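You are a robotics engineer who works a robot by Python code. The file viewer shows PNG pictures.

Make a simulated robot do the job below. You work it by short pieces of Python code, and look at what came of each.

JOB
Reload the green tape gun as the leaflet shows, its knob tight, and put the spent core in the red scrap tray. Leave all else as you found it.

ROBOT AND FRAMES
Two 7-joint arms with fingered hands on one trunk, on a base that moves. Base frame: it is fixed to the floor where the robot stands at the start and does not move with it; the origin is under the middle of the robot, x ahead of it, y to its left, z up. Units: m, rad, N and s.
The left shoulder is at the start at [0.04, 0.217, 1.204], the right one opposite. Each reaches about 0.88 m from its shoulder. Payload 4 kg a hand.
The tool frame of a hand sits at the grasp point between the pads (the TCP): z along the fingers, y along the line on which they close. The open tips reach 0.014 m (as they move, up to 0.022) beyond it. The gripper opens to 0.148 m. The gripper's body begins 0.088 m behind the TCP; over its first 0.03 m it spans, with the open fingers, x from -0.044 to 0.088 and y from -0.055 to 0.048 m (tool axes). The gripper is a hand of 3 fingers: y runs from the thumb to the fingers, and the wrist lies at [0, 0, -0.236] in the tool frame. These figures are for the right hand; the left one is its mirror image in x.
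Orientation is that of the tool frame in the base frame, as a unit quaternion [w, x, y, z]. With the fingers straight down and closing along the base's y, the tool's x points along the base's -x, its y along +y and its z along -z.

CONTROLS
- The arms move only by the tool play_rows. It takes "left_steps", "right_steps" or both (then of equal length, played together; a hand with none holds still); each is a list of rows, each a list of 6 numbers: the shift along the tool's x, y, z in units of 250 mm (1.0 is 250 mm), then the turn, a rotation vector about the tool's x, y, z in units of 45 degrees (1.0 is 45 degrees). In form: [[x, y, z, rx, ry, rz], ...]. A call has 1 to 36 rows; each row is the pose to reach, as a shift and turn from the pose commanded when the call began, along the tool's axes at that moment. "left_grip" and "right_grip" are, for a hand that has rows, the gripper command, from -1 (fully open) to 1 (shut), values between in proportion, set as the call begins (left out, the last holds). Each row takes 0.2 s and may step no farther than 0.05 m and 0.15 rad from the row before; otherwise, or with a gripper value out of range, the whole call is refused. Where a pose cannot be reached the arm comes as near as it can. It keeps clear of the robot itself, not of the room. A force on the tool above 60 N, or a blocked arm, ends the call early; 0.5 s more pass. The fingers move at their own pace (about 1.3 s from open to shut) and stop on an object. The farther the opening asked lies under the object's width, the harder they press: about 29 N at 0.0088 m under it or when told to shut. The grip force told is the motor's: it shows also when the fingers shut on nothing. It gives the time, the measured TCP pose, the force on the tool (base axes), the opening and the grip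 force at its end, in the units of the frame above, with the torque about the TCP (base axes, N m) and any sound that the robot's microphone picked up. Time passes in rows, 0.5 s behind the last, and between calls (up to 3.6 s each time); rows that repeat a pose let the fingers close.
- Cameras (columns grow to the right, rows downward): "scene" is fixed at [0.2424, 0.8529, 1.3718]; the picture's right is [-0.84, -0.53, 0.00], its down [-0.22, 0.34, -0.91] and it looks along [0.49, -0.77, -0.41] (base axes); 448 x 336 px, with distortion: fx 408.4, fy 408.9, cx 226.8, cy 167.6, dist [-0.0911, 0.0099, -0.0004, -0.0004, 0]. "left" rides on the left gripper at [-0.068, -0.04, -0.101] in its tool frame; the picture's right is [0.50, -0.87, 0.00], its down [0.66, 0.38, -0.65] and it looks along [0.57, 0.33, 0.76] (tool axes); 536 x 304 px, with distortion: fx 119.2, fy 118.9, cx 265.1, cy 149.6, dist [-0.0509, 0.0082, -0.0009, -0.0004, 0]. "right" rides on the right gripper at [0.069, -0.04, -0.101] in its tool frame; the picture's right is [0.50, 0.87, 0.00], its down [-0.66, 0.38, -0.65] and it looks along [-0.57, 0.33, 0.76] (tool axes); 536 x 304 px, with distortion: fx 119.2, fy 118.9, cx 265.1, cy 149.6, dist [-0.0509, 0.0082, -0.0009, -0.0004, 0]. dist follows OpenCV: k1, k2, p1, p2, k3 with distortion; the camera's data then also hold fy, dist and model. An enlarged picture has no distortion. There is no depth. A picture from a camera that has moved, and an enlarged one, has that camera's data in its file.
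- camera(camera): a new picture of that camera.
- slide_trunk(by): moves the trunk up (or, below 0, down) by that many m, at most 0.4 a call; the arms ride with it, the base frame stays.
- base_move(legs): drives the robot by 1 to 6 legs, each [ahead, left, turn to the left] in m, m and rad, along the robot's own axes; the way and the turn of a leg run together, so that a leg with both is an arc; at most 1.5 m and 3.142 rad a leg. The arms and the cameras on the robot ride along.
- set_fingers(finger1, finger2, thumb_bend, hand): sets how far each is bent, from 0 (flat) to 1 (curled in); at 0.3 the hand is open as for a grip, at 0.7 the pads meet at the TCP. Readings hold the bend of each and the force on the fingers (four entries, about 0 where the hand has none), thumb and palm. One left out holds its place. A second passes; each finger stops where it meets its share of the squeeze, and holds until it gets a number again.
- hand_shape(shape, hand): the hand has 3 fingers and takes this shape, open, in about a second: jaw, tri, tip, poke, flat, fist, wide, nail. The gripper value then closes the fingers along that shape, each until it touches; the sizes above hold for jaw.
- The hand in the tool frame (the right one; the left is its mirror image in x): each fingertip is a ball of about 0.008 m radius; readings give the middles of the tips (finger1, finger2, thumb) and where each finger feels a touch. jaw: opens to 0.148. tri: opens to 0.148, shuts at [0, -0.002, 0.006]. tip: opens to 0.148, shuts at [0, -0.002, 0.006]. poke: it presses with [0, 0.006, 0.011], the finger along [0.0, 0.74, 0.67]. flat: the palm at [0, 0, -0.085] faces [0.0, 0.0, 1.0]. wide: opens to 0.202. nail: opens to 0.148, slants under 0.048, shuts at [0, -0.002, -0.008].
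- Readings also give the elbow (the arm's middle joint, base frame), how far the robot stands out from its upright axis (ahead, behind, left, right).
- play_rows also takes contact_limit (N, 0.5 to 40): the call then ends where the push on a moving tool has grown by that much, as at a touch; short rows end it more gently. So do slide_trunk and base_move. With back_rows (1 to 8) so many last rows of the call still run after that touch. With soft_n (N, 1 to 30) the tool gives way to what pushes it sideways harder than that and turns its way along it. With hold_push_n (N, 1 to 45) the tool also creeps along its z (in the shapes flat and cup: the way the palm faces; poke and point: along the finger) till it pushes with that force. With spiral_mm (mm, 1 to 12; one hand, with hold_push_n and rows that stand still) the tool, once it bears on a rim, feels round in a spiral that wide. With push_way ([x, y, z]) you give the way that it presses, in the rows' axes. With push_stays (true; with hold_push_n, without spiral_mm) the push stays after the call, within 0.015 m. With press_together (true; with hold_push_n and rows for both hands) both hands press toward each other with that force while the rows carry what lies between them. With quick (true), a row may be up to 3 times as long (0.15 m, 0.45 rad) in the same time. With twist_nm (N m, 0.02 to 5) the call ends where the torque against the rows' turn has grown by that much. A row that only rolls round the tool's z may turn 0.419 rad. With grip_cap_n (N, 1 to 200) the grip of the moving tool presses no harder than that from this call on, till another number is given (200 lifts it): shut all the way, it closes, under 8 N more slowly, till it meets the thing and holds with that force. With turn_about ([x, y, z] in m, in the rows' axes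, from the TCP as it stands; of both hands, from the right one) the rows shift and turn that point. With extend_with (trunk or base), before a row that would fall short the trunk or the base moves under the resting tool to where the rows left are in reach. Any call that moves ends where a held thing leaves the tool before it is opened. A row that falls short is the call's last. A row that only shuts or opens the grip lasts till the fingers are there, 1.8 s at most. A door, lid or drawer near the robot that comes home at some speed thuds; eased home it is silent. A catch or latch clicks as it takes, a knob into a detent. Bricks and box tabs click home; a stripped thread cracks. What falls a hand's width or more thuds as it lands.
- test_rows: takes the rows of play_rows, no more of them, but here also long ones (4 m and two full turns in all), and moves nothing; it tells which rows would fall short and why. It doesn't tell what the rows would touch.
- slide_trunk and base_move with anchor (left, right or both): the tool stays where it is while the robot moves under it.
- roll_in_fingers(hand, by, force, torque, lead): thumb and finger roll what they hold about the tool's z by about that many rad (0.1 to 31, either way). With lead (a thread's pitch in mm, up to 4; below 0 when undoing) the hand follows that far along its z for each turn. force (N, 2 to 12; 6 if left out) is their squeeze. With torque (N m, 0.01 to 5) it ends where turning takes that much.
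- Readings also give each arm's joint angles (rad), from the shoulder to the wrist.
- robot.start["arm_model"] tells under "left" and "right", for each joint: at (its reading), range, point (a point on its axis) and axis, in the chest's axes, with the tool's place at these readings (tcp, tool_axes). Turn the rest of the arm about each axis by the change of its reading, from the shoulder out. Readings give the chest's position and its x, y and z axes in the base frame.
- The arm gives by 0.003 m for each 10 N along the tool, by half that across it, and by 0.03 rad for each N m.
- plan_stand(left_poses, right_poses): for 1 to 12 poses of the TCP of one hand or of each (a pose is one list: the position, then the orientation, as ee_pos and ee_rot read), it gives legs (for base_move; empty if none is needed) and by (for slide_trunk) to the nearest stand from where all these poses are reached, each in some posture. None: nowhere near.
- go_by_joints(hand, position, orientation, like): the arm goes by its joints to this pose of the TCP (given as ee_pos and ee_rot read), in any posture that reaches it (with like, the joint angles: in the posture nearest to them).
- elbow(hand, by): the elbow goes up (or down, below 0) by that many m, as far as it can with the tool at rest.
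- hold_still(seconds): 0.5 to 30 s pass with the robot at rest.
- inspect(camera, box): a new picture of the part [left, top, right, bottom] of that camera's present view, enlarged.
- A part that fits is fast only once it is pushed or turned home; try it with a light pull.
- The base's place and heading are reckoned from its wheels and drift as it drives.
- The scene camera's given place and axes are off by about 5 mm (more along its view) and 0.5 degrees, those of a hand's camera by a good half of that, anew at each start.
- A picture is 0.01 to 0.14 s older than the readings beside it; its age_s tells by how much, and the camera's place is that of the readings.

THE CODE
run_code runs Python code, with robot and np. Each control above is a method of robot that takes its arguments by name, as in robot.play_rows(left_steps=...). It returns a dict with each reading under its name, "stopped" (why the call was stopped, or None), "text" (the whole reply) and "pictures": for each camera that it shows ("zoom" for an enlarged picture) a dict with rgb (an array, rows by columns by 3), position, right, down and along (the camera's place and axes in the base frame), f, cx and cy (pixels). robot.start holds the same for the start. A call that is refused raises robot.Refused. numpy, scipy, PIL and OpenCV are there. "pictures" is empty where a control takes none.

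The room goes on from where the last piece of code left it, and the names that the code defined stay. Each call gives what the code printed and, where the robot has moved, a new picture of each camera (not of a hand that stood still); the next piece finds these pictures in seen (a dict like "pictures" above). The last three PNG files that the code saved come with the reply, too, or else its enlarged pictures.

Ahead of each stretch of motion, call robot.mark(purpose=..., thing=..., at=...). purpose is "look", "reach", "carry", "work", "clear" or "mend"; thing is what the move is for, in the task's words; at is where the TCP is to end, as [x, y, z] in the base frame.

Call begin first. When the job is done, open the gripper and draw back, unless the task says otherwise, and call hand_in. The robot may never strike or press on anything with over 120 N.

Request:
begin()

```text
The code runs in /workdir/runs/start0.
t: 0.0
left_ee_pos: [0.3759, 0.2539, 1.1257]
left_ee_rot: [-0.001, -0.001, 1.0, -0.001]
left_contact_force: [-0.2, -0.2, 0.3]
left_moment: [0.01, 0.0, 0.04]
left_gripper_width: 0.1478
left_finger_force: 0.1
left_shape: jaw
left_bend: [0.3, 0.3, 0.3]
left_finger forces: [0.0, 0.0, 0.0, 0.0, 0.1, 0.0]
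left_fingertips: [[-0.0713, 0.0409, 0.006], [0.0711, 0.041, 0.0067], [-0.0006, -0.0827, 0.0052]]
left_joint angles: [1.908, 0.955, -1.419, 2.143, -1.997, 2.281, -1.143]
left_elbow: [0.2636, 0.4993, 1.2863]
right_ee_pos: [0.3811, -0.0243, 1.0905]
right_ee_rot: [-0.001, 0.001, 1.0, 0.0]
right_contact_force: [0.4, 0.6, -0.1]
right_moment: [0.01, -0.01, -0.01]
right_gripper_width: 0.1477
right_finger_force: 0.2
right_shape: jaw
right_bend: [0.3, 0.3, 0.3]
right_finger forces: [0.0, 0.0, 0.1, 0.1, 0.1, 0.0]
right_fingertips: [[0.0708, 0.0412, 0.0067], [-0.0715, 0.041, 0.0063], [0.0004, -0.0822, 0.006]]
right_joint angles: [1.747, 0.307, -1.356, 1.991, -2.063, 2.166, 2.541]
right_elbow: [0.3926, -0.3003, 1.2734]
trunk travel left (down, up): [-0.375, 0.131]
robot x, y, heading: [0.001, 0.0014, -0.001]
stands out: [0.47, 0.276, 0.566, 0.358]
chest position: [0.0051, 0.0007, 1.2042]
chest axes: [[1.0, 0.0, -0.0042], [0.0, 1.0, -0.0011], [0.0042, 0.0011, 1.0]]
at 0 s; pictures: scene, right, left
```

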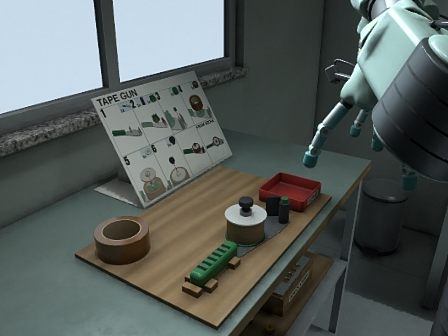

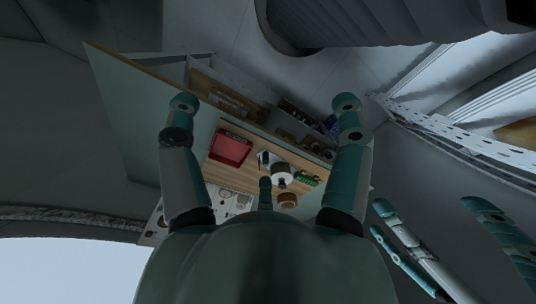

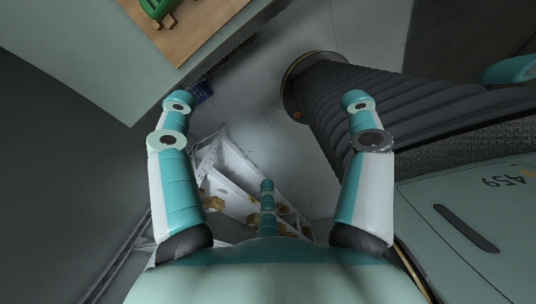

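```python
from PIL import Image
import cv2
def save(p,name,scale=1):
    im=Image.fromarray(p['rgb'])
    if scale!=1: im=im.resize((int(im.width*scale),int(im.height*scale)),Image.LANCZOS)
    im.save(name)
r=robot.inspect(camera='scene',box=[85,65,240,210]); p=r['pictures']['zoom']; print(p['rgb'].shape,{k:v for k,v in p.items() if k!='rgb'}); save(p,'a.png',2)
r=robot.inspect(camera='scene',box=[170,165,330,305]); p=r['pictures']['zoom']; save(p,'b.png',2)
print(robot.start.keys())
print(robot.start['arm_model'])
```

```text
(333, 448, 3) {'position': array([0.2424, 0.8529, 1.3718]), 'right': array([-0.845 , -0.5348,  0.    ]), 'down': array([-0.2183,  0.345 , -0.9129]), 'along': array([ 0.4882, -0.7714, -0.4083]), 'f': 924.3, 'cx': 372.0, 'cy': 235.7, 'age_s': 0.13}
dict_keys(['stopped', 'text', 't', 'left_ee_pos', 'left_ee_rot', 'left_contact_force', 'left_moment', 'left_gripper_width', 'left_finger_force', 'left_shape', 'left_bend', 'left_finger forces', 'left_fingertips', 'left_joint angles', 'left_elbow', 'right_ee_pos', 'right_ee_rot', 'right_contact_force', 'right_moment', 'right_gripper_width', 'right_finger_force', 'right_shape', 'right_bend', 'right_finger forces', 'right_fingertips', 'right_joint angles', 'right_elbow', 'trunk travel left (down, up)', 'robot x, y, heading', 'stands out', 'chest position', 'chest axes', 'pictures', 'arm_model'])
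{'left': {'at': [1.90747, 0.95487, -1.41913, 2.14326, -1.99666, 2.28045, -1.14354], 'range': [[-1.15192, 2.96706], [-0.40143, 2.56563], [-2.56563, 2.56563], [0.03491, 2.51327], [-2.86234, 2.86234], [-2.86234, 2.86234], [-3.00197, 3.00197]], 'point': [[0.0349, 0.1451, 0.0011], [0.0349, 0.2152, 0.0012], [0.0946, 0.3046, 0.0225], [0.2551, 0.496, 0.0845], [0.3072, 0.4253, 0.1175], [0.3642, 0.2511, 0.163], [0.3646, 0.2511, 0.108]], 'axis': [[0.0, -1.0, -0.0011], [-0.3344, -0.0011, 0.9424], [-0.5445, -0.816, -0.1941], [0.4468, -0.0863, -0.8904], [-0.3016, 0.9225, -0.2408], [0.3535, 0.789, 0.5026], [-0.0072, 0.0002, 1.0]], 'slides': [False, False, False, False, False, False, False], 'tcp': [0.3659, 0.251, -0.0727], 'tool_axes': [[-1.0, -0.0022, -0.0072], [-0.0022, 1.0, -0.0002], [0.0072, -0.0002, -1.0]]}, 'right': {'at': [1.74655, 0.30665, -1.3556, 1.99072, -2.06298, 2.16595, 2.54155], 'range': [[-1.15192, 2.96706], [-0.40143, 2.56563], [-2.56563, 2.56563], [0.03491, 2.51327], [-2.86234, 2.86234], [-2.86234, 2.86234], [-3.00197, 3.00197]], 'point': [[0.0349, -0.1478, 0.0008], [0.0349, -0.2179, 0.0007], [0.1377, -0.251, 0.0194], [0.385, -0.3003, 0.0709], [0.4003, -0.2106, 0.094], [0.3716, -0.0268, 0.1264], [0.3719, -0.0267, 0.0714]], 'axis': [[0.0, -1.0, -0.0011], [0.179, 0.0011, -0.9838], [0.9379, -0.3021, 0.1703], [-0.2383, -0.2047, 0.9494], [-0.1523, 0.9733, 0.1716], [-0.7106, 0.4915, -0.5035], [0.0063, 0.0024, -1.0]], 'slides': [False, False, False, False, False, False, False], 'tcp': [0.3731, -0.0262, -0.1092], 'tool_axes': [[-1.0, 0.0018, -0.0063], [0.0017, 1.0, 0.0024], [0.0063, 0.0024, -1.0]]}}
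at 0 s; pictures: a.png, b.png
```

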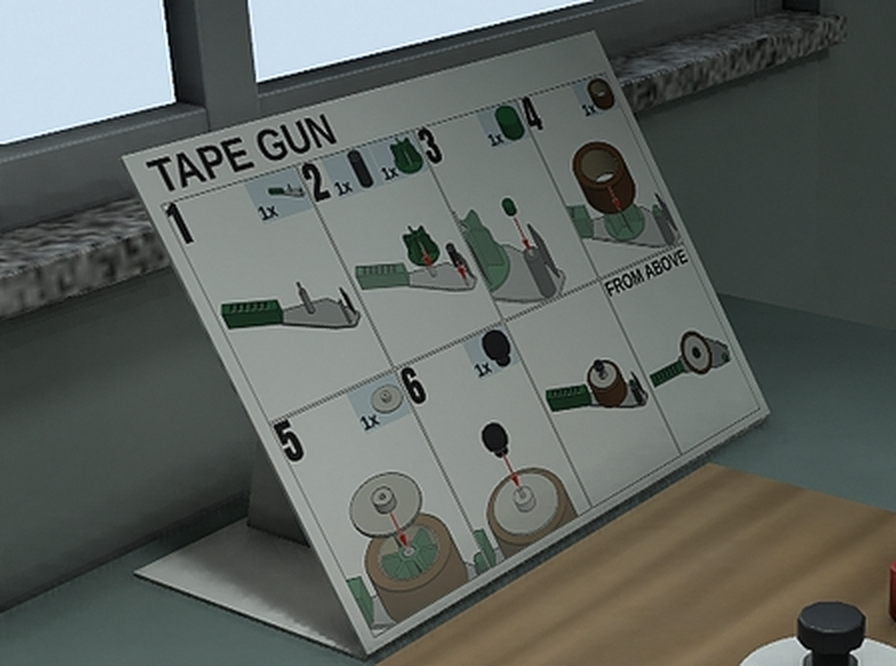

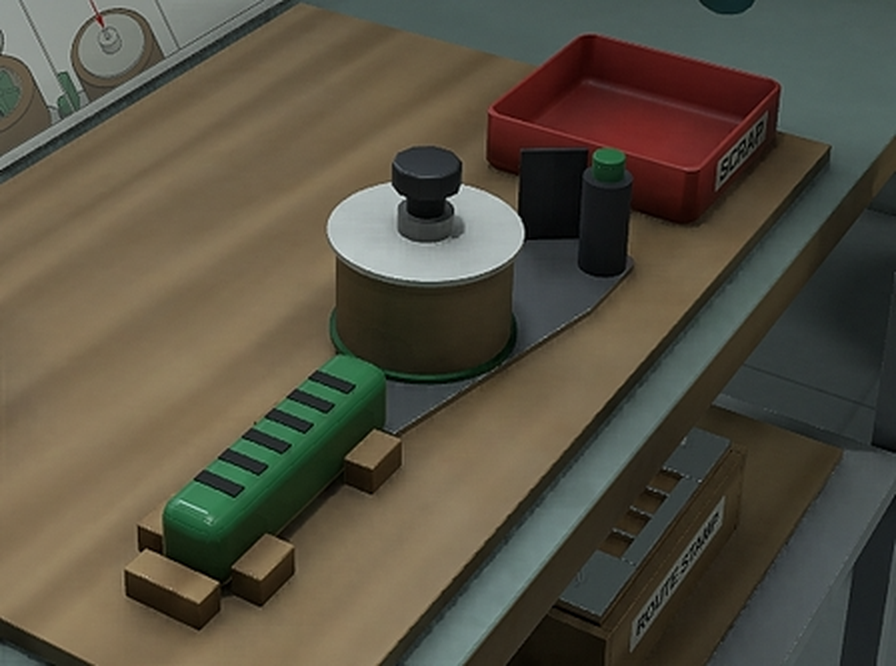

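```python
r=robot.inspect(camera='scene',box=[160,70,235,126]); p=r['pictures']['zoom']; save(p,'a.png',2.4)
r=robot.inspect(camera='scene',box=[120,140,200,205]); p=r['pictures']['zoom']; save(p,'b.png',2.4)
r=robot.inspect(camera='scene',box=[165,115,240,171]); p=r['pictures']['zoom']; save(p,'c.png',2.4)
```

```text
at 0 s; pictures: a.png, b.png, c.png
```

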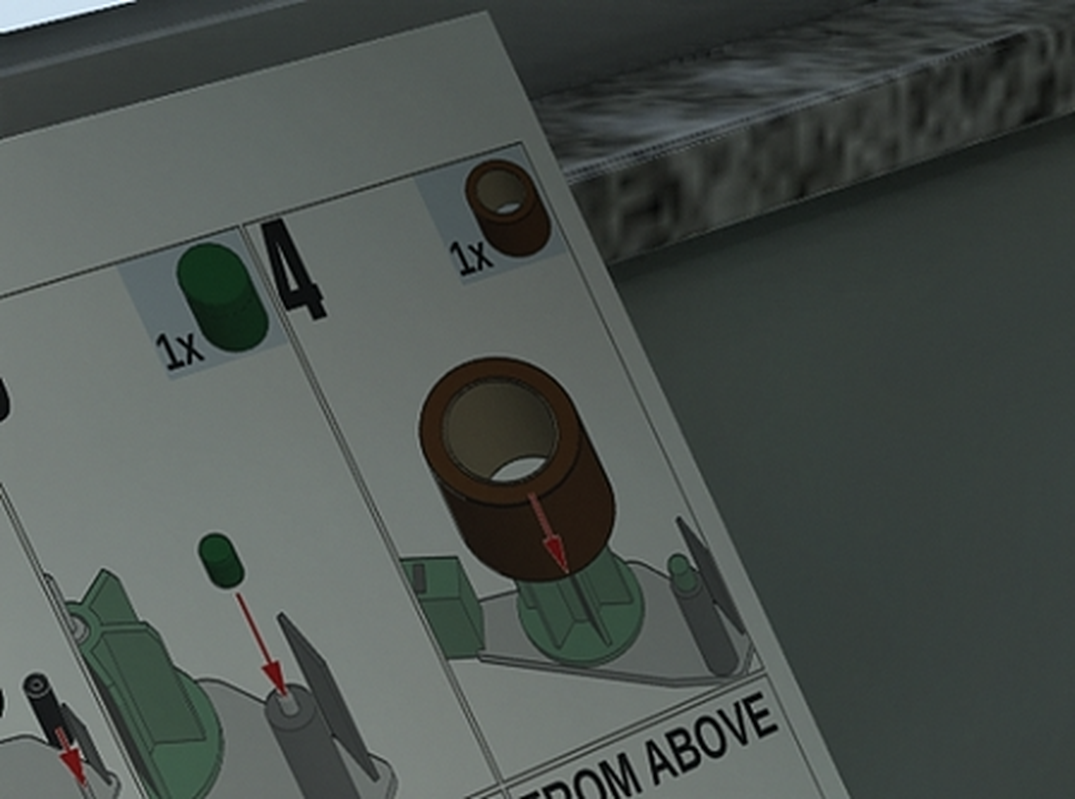

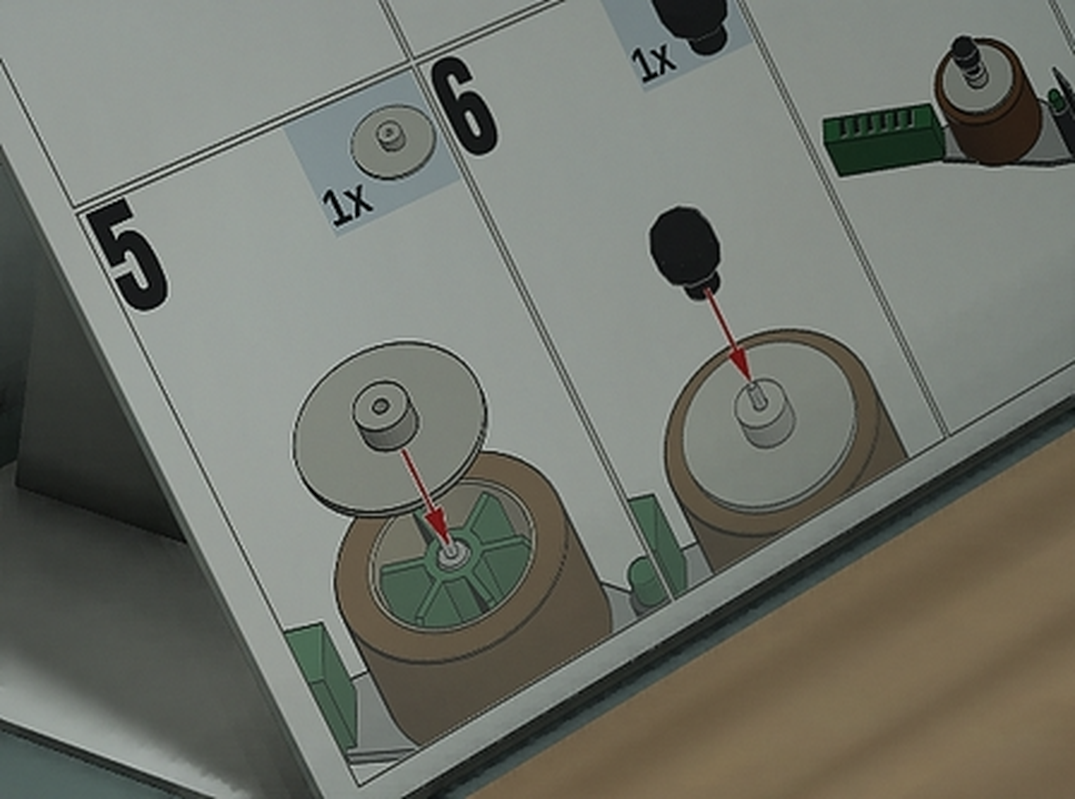

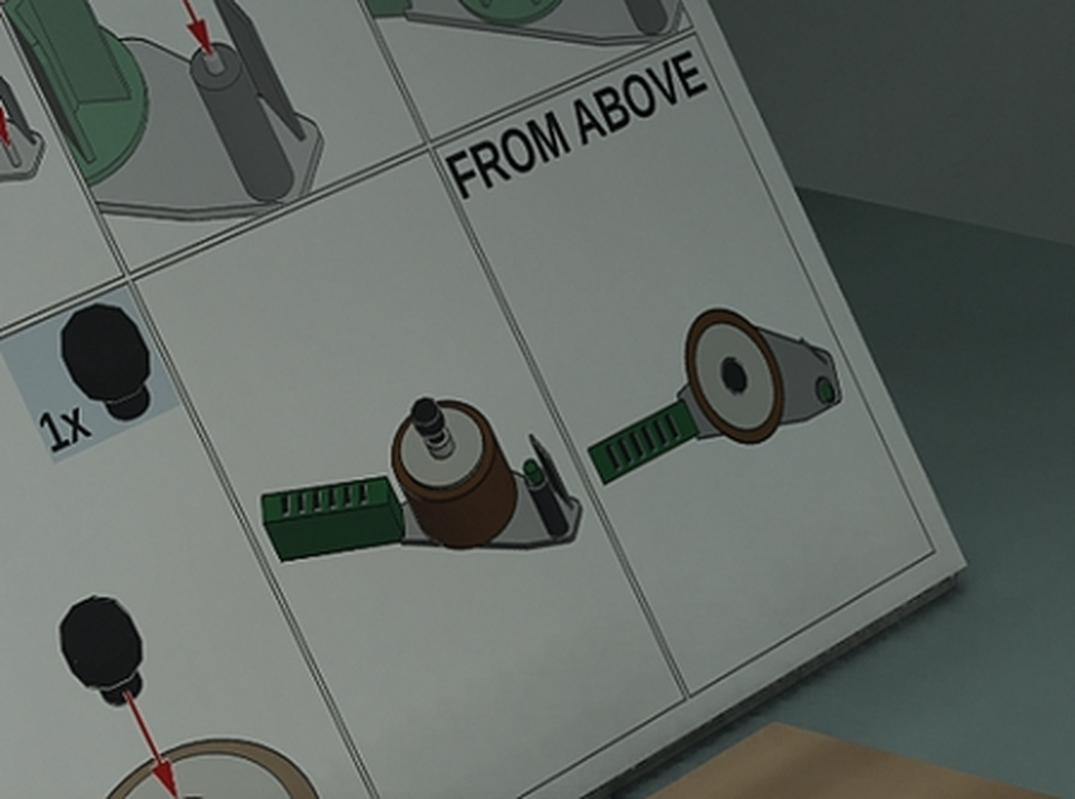

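```python
Z={}
r=robot.inspect(camera='scene',box=[215,190,290,250]); p=r['pictures']['zoom']; Z['hub']=p; save(p,'a.png',2.4)
r=robot.inspect(camera='scene',box=[85,208,160,270]); p=r['pictures']['zoom']; Z['roll']=p; save(p,'b.png',2.4)
r=robot.inspect(camera='scene',box=[100,85,175,145]); p=r['pictures']['zoom']; save(p,'c.png',2.4)
for k in Z: print(Z[k]['rgb'].shape,{a:v for a,v in Z[k].items() if a!='rgb'})
```

```text
(333, 448, 3) {'position': array([0.2424, 0.8529, 1.3718]), 'right': array([-0.845 , -0.5348,  0.    ]), 'down': array([-0.2183,  0.345 , -0.9129]), 'along': array([ 0.4882, -0.7714, -0.4083]), 'f': 2247.8, 'cx': 81.3, 'cy': -123.2, 'age_s': 0.13}
(333, 448, 3) {'position': array([0.2424, 0.8529, 1.3718]), 'right': array([-0.845 , -0.5348,  0.    ]), 'down': array([-0.2183,  0.345 , -0.9129]), 'along': array([ 0.4882, -0.7714, -0.4083]), 'f': 2136.6, 'cx': 776.3, 'cy': -211.9, 'age_s': 0.13}
at 0 s; pictures: a.png, b.png, c.png
```

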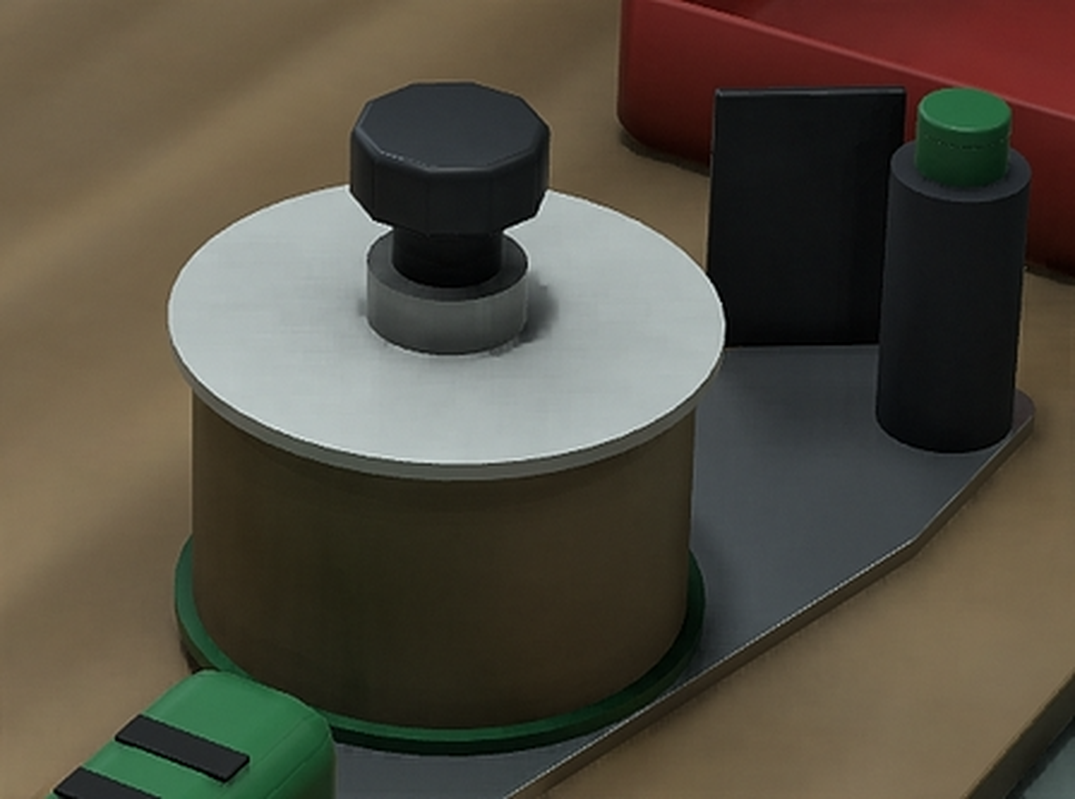

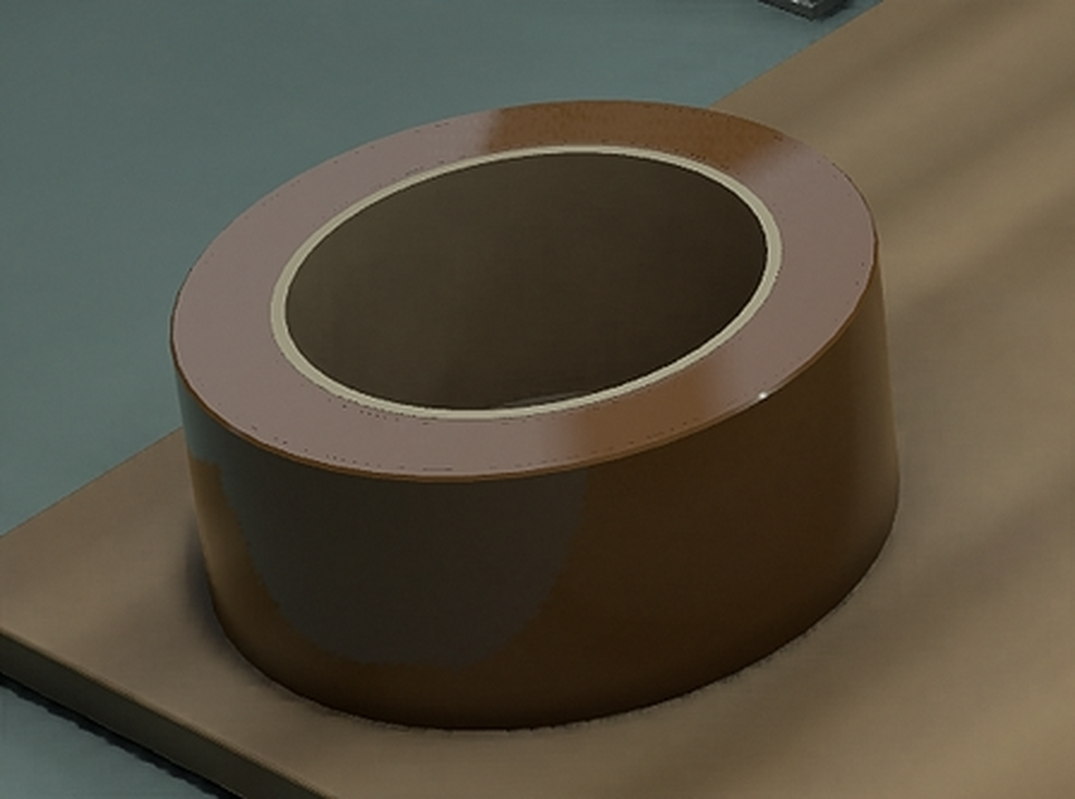

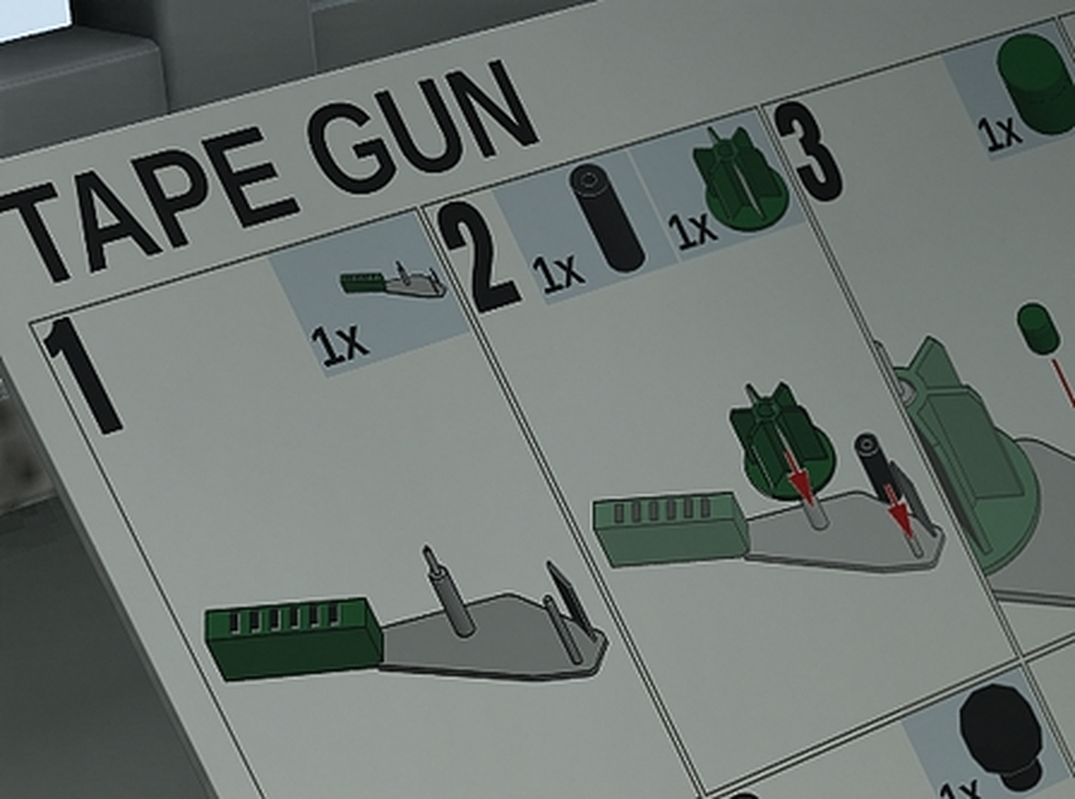

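```python
r=robot.inspect(camera='right',box=[240,140,330,215]); p=r['pictures']['zoom']; Z['r1']=p; save(p,'a.png',2)
print(p['rgb'].shape,{a:v for a,v in p.items() if a!='rgb'})
r=robot.inspect(camera='right',box=[195,115,285,180]); p=r['pictures']['zoom']; Z['r2']=p; save(p,'b.png',2)
print(p['rgb'].shape,{a:v for a,v in p.items() if a!='rgb'})
r=robot.inspect(camera='left',box=[100,0,260,90]); p=r['pictures']['zoom']; Z['l1']=p; save(p,'c.png',2)
print(p['rgb'].shape,{a:v for a,v in p.items() if a!='rgb'})
for k,p in robot.start['pictures'].items(): print(k,{a:v for a,v in p.items() if a!='rgb'})
```

```text
(306, 536, 3) {'position': array([ 0.3136, -0.0634,  1.1924]), 'right': array([-0.4998,  0.8662,  0.0014]), 'down': array([0.6575, 0.3784, 0.6516]), 'along': array([ 0.5639,  0.3265, -0.7586]), 'f': 471.6, 'cx': 186.1, 'cy': 38.3, 'age_s': 0.128}
(306, 536, 3) {'position': array([ 0.3136, -0.0634,  1.1924]), 'right': array([-0.4998,  0.8662,  0.0014]), 'down': array([0.6575, 0.3784, 0.6516]), 'along': array([ 0.5639,  0.3265, -0.7586]), 'f': 548.8, 'cx': 386.6, 'cy': 162.9, 'age_s': 0.128}
(306, 536, 3) {'position': array([0.4452, 0.2141, 1.229 ]), 'right': array([-0.4977, -0.8674,  0.003 ]), 'down': array([-0.6546,  0.3779,  0.6548]), 'along': array([-0.5691,  0.3239, -0.7558]), 'f': 361.6, 'cx': 546.6, 'cy': 489.6, 'age_s': 0.129}
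scene {'position': array([0.2424, 0.8529, 1.3718]), 'right': array([-0.845 , -0.5348,  0.    ]), 'down': array([-0.2183,  0.345 , -0.9129]), 'along': array([ 0.4882, -0.7714, -0.4083]), 'f': 408.4, 'cx': 226.8, 'cy': 167.6, 'fy': 408.9, 'dist': array([-0.0911,  0.0099, -0.0004, -0.0004,  0.    ]), 'model': 'radial', 'age_s': 0.13}
right {'position': array([ 0.3136, -0.0634,  1.1924]), 'right': array([-0.4998,  0.8662,  0.0014]), 'down': array([0.6575, 0.3784, 0.6516]), 'along': array([ 0.5639,  0.3265, -0.7586]), 'f': 119.2, 'cx': 265.1, 'cy': 149.6, 'fy': 118.9, 'dist': array([-0.0509,  0.0082, -0.0009, -0.0004,  0.    ]), 'model': 'radial', 'age_s': 0.128}
left {'position': array([0.4452, 0.2141, 1.229 ]), 'right': array([-0.4977, -0.8674,  0.003 ]), 'down': array([-0.6546,  0.3779,  0.6548]), 'along': array([-0.5691,  0.3239, -0.7558]), 'f': 119.2, 'cx': 265.1, 'cy': 149.6, 'fy': 118.9, 'dist': array([-0.0509,  0.0082, -0.0009, -0.0004,  0.    ]), 'model': 'radial', 'age_s': 0.129}
at 0 s; pictures: a.png, b.png, c.png
```

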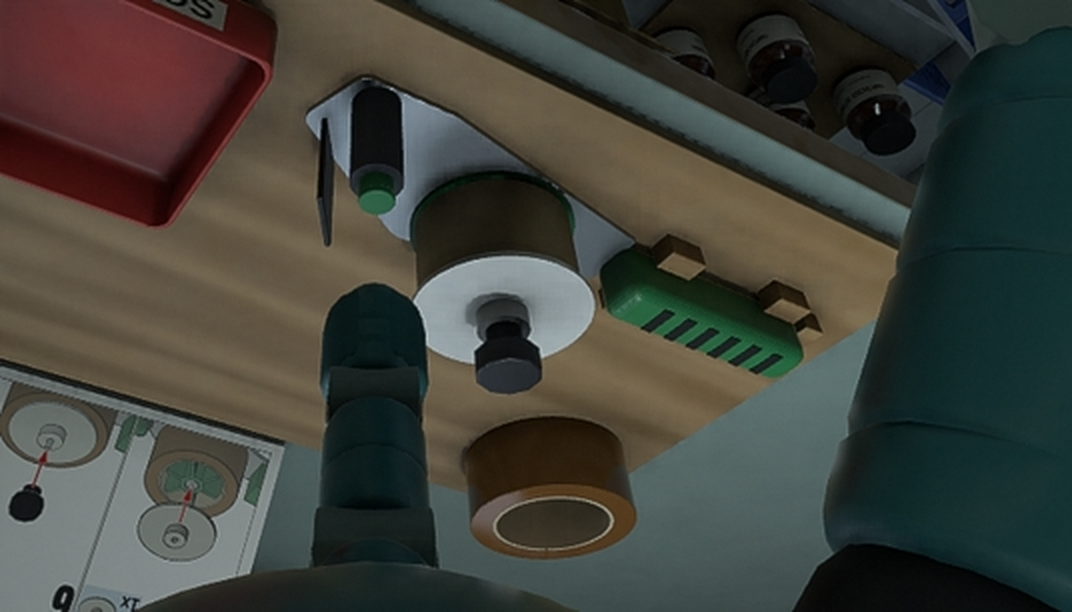

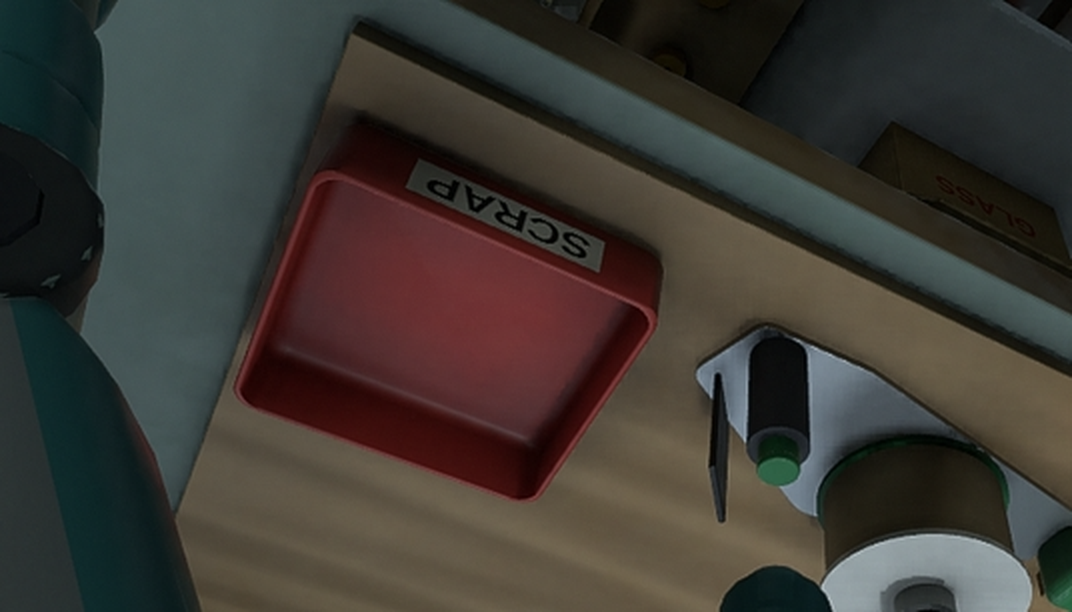

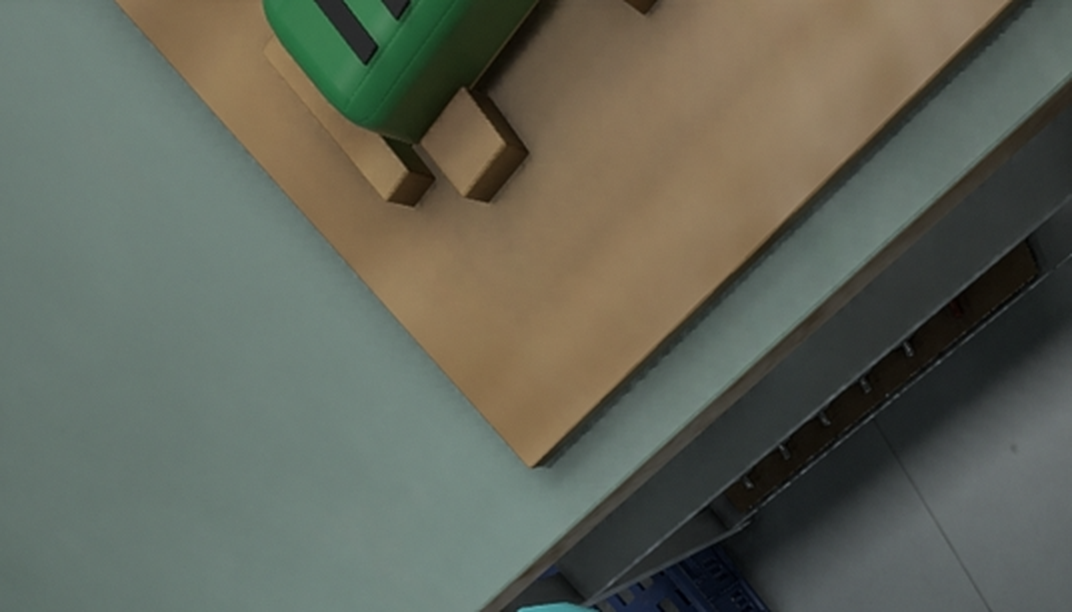

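```python
def ray(p,u,v,s=1):
    u=(u+0.5)/s-0.5; v=(v+0.5)/s-0.5
    if 'dist' in p and p.get('dist') is not None:
        K=np.array([[p['f'],0,p['cx']],[0,p['fy'],p['cy']],[0,0,1]])
        x,y=cv2.undistortPointsIter(np.array([[[u,v]]],float),K,np.array(p['dist']),None,None,(3,100,1e-9))[0,0]
    else:
        x=(u-p['cx'])/p['f']; y=(v-p['cy'])/p['f']
    d=x*np.array(p['right'])+y*np.array(p['down'])+np.array(p['along'])
    return np.array(p['position'],float), d/np.linalg.norm(d)
def tri(*rs):
    A=np.zeros((3,3));b=np.zeros(3)
    for o,d in rs:
        M=np.eye(3)-np.outer(d,d);A+=M;b+=M@o
    X=np.linalg.solve(A,b)
    return X,[round(float(np.linalg.norm(np.cross(X-o,d))),4) for o,d in rs]
def onz(r,z):
    o,d=r; return o+d*(z-o[2])/d[2]
def proj(p,X,s=1):
    X=np.atleast_2d(X)-np.array(p['position'])
    c=np.stack([X@np.array(p['right']),X@np.array(p['down']),X@np.array(p['along'])],1)
    x=c[:,0]/c[:,2];y=c[:,1]/c[:,2]
    fy=p['f']
    if p.get('dist') is not None:
        k1,k2,p1,p2,k3=p['dist'];r2=x*x+y*y;k=1+k1*r2+k2*r2*r2
        x,y=x*k+2*p1*x*y+p2*(r2+2*x*x), y*k+p1*(r2+2*y*y)+2*p2*x*y; fy=p['fy']
    return (np.stack([x*p['f']+p['cx'],y*fy+p['cy']],1)+0.5)*s-0.5
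np.set_printoptions(precision=4,suppress=True)
print('knob top',tri(ray(Z['hub'],450,126,2.4),ray(Z['r1'],508,371,2)))
print('cap top',tri(ray(Z['hub'],964,110,2.4),ray(Z['r1'],377,200,2)))
print('roll top',tri(ray(Z['roll'],526,281,2.4),ray(Z['r1'],553,523,2)))
print('disc top',tri(ray(Z['hub'],447,320,2.4),ray(Z['r1'],503,309,2)))
r=robot.inspect(camera='scene',box=[170,165,330,305]); Z['b']=r['pictures']['zoom']
print('board corner far',tri(ray(Z['b'],829,146,2),ray(Z['r2'],353,33,2)))
r=robot.inspect(camera='scene',box=[165,262,255,330]); Z['c']=r['pictures']['zoom']; save(Z['c'],'a.png',2)
r=robot.inspect(camera='scene',box=[250,162,340,230]); Z['t']=r['pictures']['zoom']; save(Z['t'],'b.png',2)
```

```text
knob top (array([0.6168, 0.1829, 0.953 ]), [0.0017, 0.0017])
cap top (array([0.5698, 0.0866, 0.9267]), [0.0006, 0.0006])
roll top (array([0.8115, 0.3642, 0.9068]), [0.0019, 0.0019])
disc top (array([0.6161, 0.1843, 0.9183]), [0.0012, 0.0012])
board corner far (array([ 0.5179, -0.101 ,  0.8632]), [0.0002, 0.0002])
at 0 s; pictures: a.png, b.png
```

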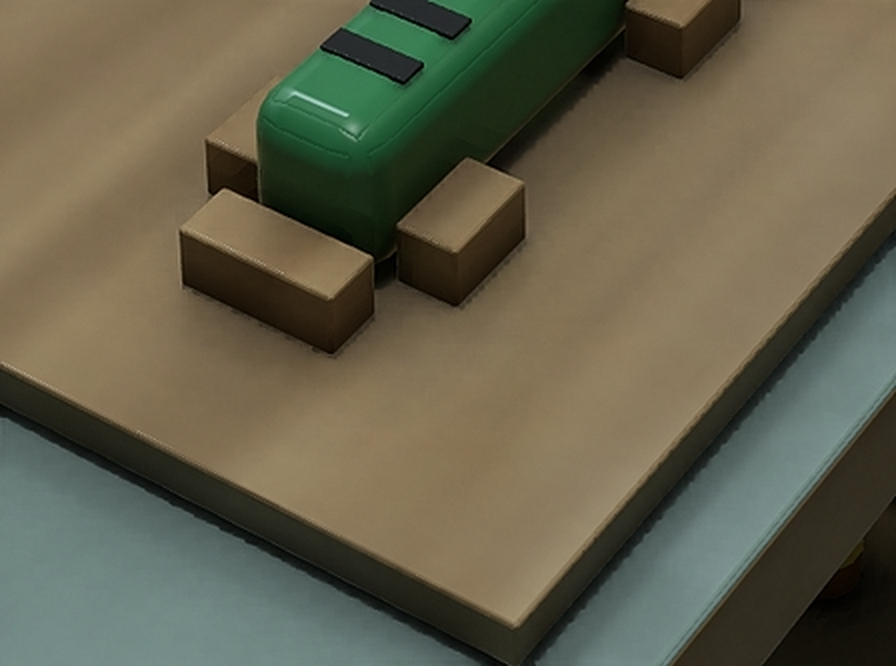

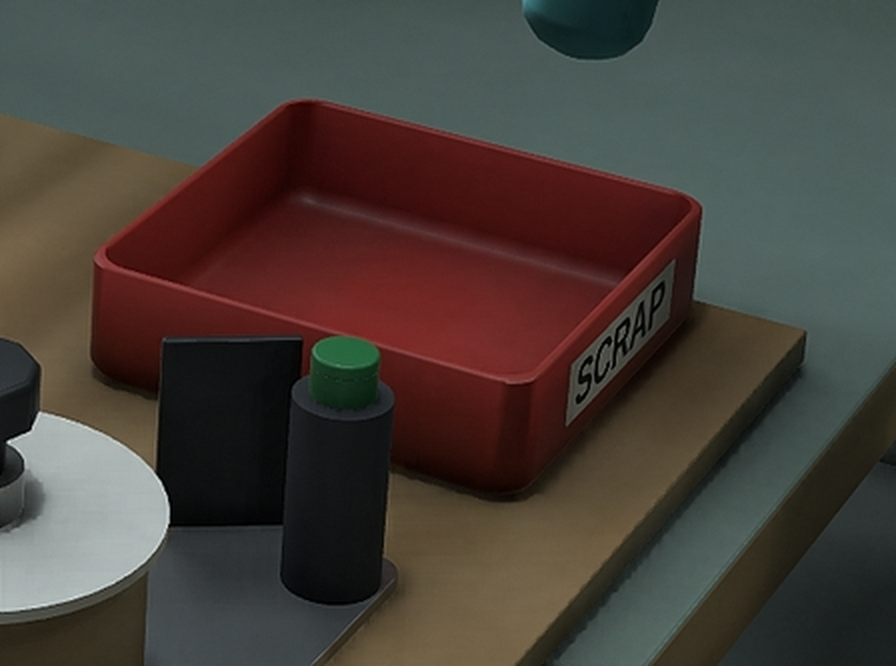

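```python
print('board corner near',tri(ray(Z['c'],515,628,2),ray(Z['l1'],533,465,2)))
print('block corner',tri(ray(Z['c'],456,252,2),ray(Z['l1'],467,197,2)))
print('block corner bottom',tri(ray(Z['c'],457,305,2),ray(Z['l1'],487,203,2)))
for a,b in [((700,200),(316,174)),((522,383),(657,318)),((96,258),(530,501)),((298,99),(236,398))]:
    print('tray',tri(ray(Z['t'],*a,2),ray(Z['r2'],*b,2)))
h=Z['hub']
def width(p,u1,v1,u2,v2,z,s):
    a=onz(ray(p,u1,v1,s),z);b=onz(ray(p,u2,v2,s),z);return (a+b)/2,np.linalg.norm(a-b)
print('knob',width(h,350,128,551,134,0.953,2.4))
print('disc',width(h,168,312,725,320,0.918,2.4))
print('boss',width(h,366,260,528,264,0.928,2.4))
print('neck',width(h,392,255,503,257,0.93,2.4))
print('core',width(h,192,400,696,408,0.905,2.4))
print('flange',width(h,175,590,706,598,0.868,2.4))
print('roll out',width(Z['roll'],171,330,877,236,0.907,2.4))
print('roll in',width(Z['roll'],286,312,767,250,0.907,2.4))
# heights along the axis
C=np.array([0.6165,0.1835])
def z_at(p,u,v,s,C,rad):
    o,d=ray(p,u,v,s); dd=np.linalg.norm(C-o[:2])-rad
    return o[2]+d[2]/np.linalg.norm(d[:2])*dd
print('knob top front',z_at(h,450,168,2.4,C,0.016),'knob bottom',z_at(h,450,235,2.4,C,0.016))
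print('boss top',z_at(h,447,298,2.4,C,0.013),'boss bottom',z_at(h,447,353,2.4,C,0.013))
print('disc top',z_at(h,447,464,2.4,C,0.045),'bottom',z_at(h,447,480,2.4,C,0.045))
print('core bottom',z_at(h,440,727,2.4,C,0.041),'flange top',z_at(h,440,740,2.4,C,0.044),'flange bottom',z_at(h,440,755,2.4,C,0.044))
R0=np.array([0.8115,0.3642])
print('roll top',z_at(Z['roll'],520,474,2.4,R0,0.056),'bottom',z_at(Z['roll'],560,724,2.4,R0,0.056))
```

```text
board corner near (array([0.529 , 0.4349, 0.8559]), [0.0023, 0.0023])
block corner (array([0.5817, 0.3756, 0.8716]), [0.0024, 0.0024])
block corner bottom (array([0.5816, 0.3763, 0.8596]), [0.0028, 0.0028])
tray (array([ 0.5479, -0.0934,  0.8988]), [0.0008, 0.0008])
tray (array([0.5492, 0.0259, 0.8975]), [0.0006, 0.0006])
tray (array([0.6677, 0.0245, 0.897 ]), [0.0017, 0.0017])
tray (array([ 0.6661, -0.0937,  0.8976]), [0.0014, 0.0014])
knob (array([0.6182, 0.1821, 0.953 ]), np.float64(0.03245853359725472))
disc (array([0.6187, 0.1814, 0.918 ]), np.float64(0.09149671817336827))
boss (array([0.6189, 0.1812, 0.928 ]), np.float64(0.026495799379720894))
neck (array([0.6181, 0.1824, 0.93  ]), np.float64(0.018109222954595296))
core (array([0.6157, 0.1869, 0.905 ]), np.float64(0.0827526880028325))
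flange (array([0.6157, 0.1868, 0.868 ]), np.float64(0.08868695573023967))
roll out (array([0.8135, 0.3626, 0.907 ]), np.float64(0.113410954532141))
roll in (array([0.8139, 0.3623, 0.907 ]), np.float64(0.07730675208012426))
knob top front 0.9561693638290998 knob bottom 0.944022375786908
boss top 0.9307009926380649 boss bottom 0.9204718205162863
disc top 0.9195729881485832 bottom 0.9166494166470085
core bottom 0.8676242532811694 flange top 0.8672153860275054 flange bottom 0.8643319159301408
roll top 0.9091780354939907 bottom 0.8614268470921884
at 0 s; pictures: none, as the robot has not moved
```

```python
from scipy.spatial.transform import Rotation as Rot, Slerp
def q2R(q): return Rot.from_quat([q[1],q[2],q[3],q[0]]).as_matrix()
def R2q(R):
    x,y,z,w=Rot.from_matrix(R).as_quat(); return [w,x,y,z]
R_DOWN=np.array([[-1,0,0],[0,1,0],[0,0,-1.]])
def Rdown(yaw_deg): return Rot.from_euler('z',yaw_deg,degrees=True).as_matrix()@R_DOWN
def pose(p,yaw): return list(map(float,p))+list(map(float,R2q(Rdown(yaw))))
for yl in (0,-30,30,-60):
    L=[pose([0.617,0.183,0.90],yl),pose([0.617,0.183,1.02],yl),pose([0.608,-0.034,0.90],yl),pose([0.812,0.364,0.89],yl),pose([0.812,0.364,0.97],yl),pose([0.73,0.22,0.88],yl)]
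    Rr=[pose([0.617,0.183,0.955],0),pose([0.617,0.183,1.02],0)]
    r=robot.plan_stand(left_poses=L,right_poses=Rr); print(yl,r['text'])
# table edge, blade, handle
t=Z['t']
print('table edge',onz(ray(Z['c'],760,560,2),0.85),onz(ray(Z['c'],896,392,2),0.85), onz(ray(Z['l1'],1072,80,2),0.85),onz(ray(Z['l1'],480,610,2),0.85))
print('blade', tri(ray(h,717,90,2.4),ray(Z['r1'],327,245,2)), tri(ray(h,905,88,2.4),ray(Z['r1'],319,200,2)))
print('handle front', onz(ray(h,210,672,2.4),0.893), onz(ray(h,330,720,2.4),0.893))
```

```text
0 legs: [[0.225, 0.225, 0.0], [0.0, 0.0, -0.524]]
by: -0.1
-30 legs: [[0.225, 0.225, 0.0], [0.0, 0.0, -0.524]]
by: -0.1
30 legs: [[0.225, 0.225, 0.0], [0.0, 0.0, -0.524]]
by: -0.1
-60 legs: [[0.225, 0.225, 0.0], [0.0, 0.0, -0.524]]
by: -0.1
table edge [0.5014 0.3935 0.85  ] [0.501  0.3432 0.85  ] [0.508  0.1851 0.85  ] [0.5103 0.5146 0.85  ]
blade (array([0.6167, 0.0875, 0.9173]), [0.0008, 0.0008]) (array([0.5892, 0.0694, 0.9183]), [0.0001, 0.0001])
handle front [0.6165 0.2577 0.893 ] [0.5941 0.2588 0.893 ]
at 0 s; pictures: scene
```

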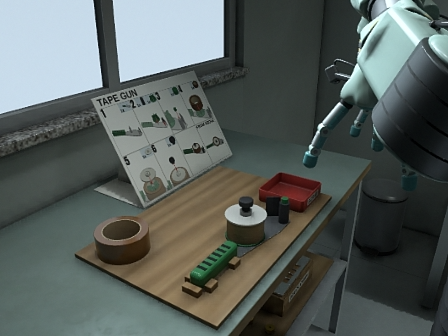

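```python
from scipy.optimize import least_squares
AM=robot.start['arm_model']
def fk(hand,q,full=False):
    m=AM[hand]; R=np.eye(3); t=np.zeros(3); pts=[]
    for i in range(7):
        a=np.array(m['axis'][i]);a=a/np.linalg.norm(a);p=np.array(m['point'][i])
        pts.append(R@p+t)
        Ri=Rot.from_rotvec(a*(q[i]-m['at'][i])).as_matrix()
        t=R@(p-Ri@p)+t; R=R@Ri
    P=R@np.array(m['tcp'])+t; Rt=R@np.array(m['tool_axes']).T
    return (P,Rt,pts) if full else (P,Rt)
def ik(hand,P,R,q0,chest,yaw=0):
    Rc=Rot.from_euler('z',yaw).as_matrix()
    Pl=Rc.T@(np.array(P)-chest); Rl=Rc.T@R
    rg=np.array(AM[hand]['range']); q0=np.clip(q0,rg[:,0]+1e-3,rg[:,1]-1e-3)
    def f(q):
        p,r=fk(hand,q)
        return np.r_[(p-Pl)*10,Rot.from_matrix(r@Rl.T).as_rotvec()*3,(q-q0)*0.01]
    s=least_squares(f,q0,bounds=(rg[:,0],rg[:,1]))
    p,r,pts=fk(hand,s.x,True)
    return s.x,np.linalg.norm(p-Pl),np.linalg.norm(Rot.from_matrix(r@Rl.T).as_rotvec()),Rc@pts[3]+chest
for hand in ('left','right'):
    pts=fk(hand,AM[hand]['at'],True)[2]
    print(hand,np.linalg.norm(pts[3]-pts[1]),np.linalg.norm(pts[5]-pts[3]))
for chest in ([0.19,0.15,1.15],[0.19,0.12,1.2],[0.17,0.15,1.15]):
    chest=np.array(chest); print(chest)
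    for hand,lst in (('left',[([0.617,0.183,0.90],0),([0.617,0.183,1.02],0),([0.608,-0.034,0.90],0),([0.812,0.364,0.89],0),([0.812,0.364,0.97],0),([0.73,0.22,0.88],0)]),('right',[([0.617,0.183,0.955],0),([0.617,0.183,1.02],0)])):
        for P,y in lst:
            q,e,er,el=ik(hand,P,Rdown(y),np.array(AM[hand]['at']),chest)
            print(hand,P,np.round(q,2),round(e,4),round(er,3),np.round(el,2))
r=robot.inspect(camera='left',box=[130,0,420,170]); save(r['pictures']['zoom'],'a.png',2)
r=robot.inspect(camera='right',box=[170,0,420,150]); save(r['pictures']['zoom'],'b.png',2)
r=robot.inspect(camera='scene',box=[220,150,448,336]); save(r['pictures']['zoom'],'c.png',2)
```

```text
left 0.3664363109736807 0.2793583182939073
right 0.36645301199471675 0.2793958840069052
[0.19 0.15 1.15]
left [0.617, 0.183, 0.9] [ 1.46  0.34 -1.49  1.88 -2.32  2.02 -0.71] 0.0 0.0 [0.58 0.46 1.12]
left [0.617, 0.183, 1.02] [ 1.7   0.33 -1.41  1.83 -2.14  2.15 -0.79] 0.0 0.0 [0.58 0.45 1.21]
left [0.608, -0.034, 0.9] [ 1.49 -0.26 -1.52  1.28 -2.3   1.97 -0.68] 0.0 0.0 [0.57 0.24 1.13]
left [0.812, 0.364, 0.89] [ 1.53  0.45 -1.59  1.05 -2.16  1.85 -1.55] 0.0 0.0 [0.57 0.5  1.14]
left [0.812, 0.364, 0.97] [ 1.68  0.44 -1.62  1.04 -2.14  1.99 -1.63] 0.0 0.0 [0.57 0.49 1.19]
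left [0.73, 0.22, 0.88] [ 1.48  0.33 -1.55  1.44 -2.26  1.89 -1.07] 0.0 0.0 [0.58 0.45 1.12]
right [0.617, 0.183, 0.955] [ 1.61  0.15 -1.49  1.73 -2.19  2.02  2.48] 0.0 0.0 [ 0.59 -0.09  1.17]
right [0.617, 0.183, 1.02] [ 1.73  0.15 -1.44  1.69 -2.11  2.1   2.41] 0.0 0.0 [ 0.59 -0.09  1.21]
[0.19 0.12 1.2 ]
left [0.617, 0.183, 0.9] [ 1.36  0.42 -1.52  1.91 -2.39  1.95 -0.72] 0.0 0.0 [0.56 0.46 1.13]
left [0.617, 0.183, 1.02] [ 1.6   0.42 -1.44  1.92 -2.2   2.1  -0.78] 0.0 0.0 [0.57 0.46 1.22]
left [0.608, -0.034, 0.9] [ 1.38 -0.17 -1.55  1.39 -2.38  1.93 -0.64] 0.0 0.0 [0.57 0.24 1.14]
left [0.812, 0.364, 0.89] [ 1.44  0.48 -1.58  1.02 -2.17  1.75 -1.58] 0.0 0.0 [0.56 0.48 1.16]
left [0.812, 0.364, 0.97] [ 1.59  0.5  -1.61  1.05 -2.15  1.89 -1.63] 0.0 0.0 [0.56 0.48 1.21]
left [0.73, 0.22, 0.88] [ 1.39  0.39 -1.56  1.45 -2.29  1.81 -1.08] 0.0 0.0 [0.57 0.45 1.14]
right [0.617, 0.183, 0.955] [ 1.52  0.07 -1.54  1.66 -2.26  1.96  2.52] 0.0 0.0 [ 0.59 -0.1   1.18]
right [0.617, 0.183, 1.02] [ 1.64  0.07 -1.48  1.65 -2.17  2.04  2.47] 0.0 0.0 [ 0.59 -0.09  1.23]
[0.17 0.15 1.15]
left [0.617, 0.183, 0.9] [ 1.47  0.33 -1.5   1.81 -2.31  2.   -0.77] 0.0 0.0 [0.56 0.46 1.12]
left [0.617, 0.183, 1.02] [ 1.71  0.32 -1.43  1.75 -2.14  2.14 -0.85] 0.0 0.0 [0.56 0.45 1.21]
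left [0.608, -0.034, 0.9] [ 1.5  -0.27 -1.53  1.2  -2.29  1.95 -0.74] 0.0 0.0 [0.55 0.24 1.13]
left [0.812, 0.364, 0.89] [ 1.53  0.38 -1.6   0.89 -2.15  1.84 -1.64] 0.0 0.0 [0.56 0.47 1.14]
left [0.812, 0.364, 0.97] [ 1.68  0.37 -1.63  0.87 -2.13  1.98 -1.73] 0.0 0.0 [0.55 0.47 1.19]
left [0.73, 0.22, 0.88] [ 1.49  0.3  -1.55  1.33 -2.24  1.88 -1.14] 0.0 0.0 [0.56 0.44 1.12]
right [0.617, 0.183, 0.955] [ 1.61  0.15 -1.51  1.65 -2.19  2.01  2.41] 0.0 0.0 [ 0.57 -0.09  1.17]
right [0.617, 0.183, 1.02] [ 1.74  0.14 -1.46  1.61 -2.11  2.09  2.35] 0.0 0.0 [ 0.56 -0.09  1.22]
at 0 s; pictures: a.png, b.png, c.png
```

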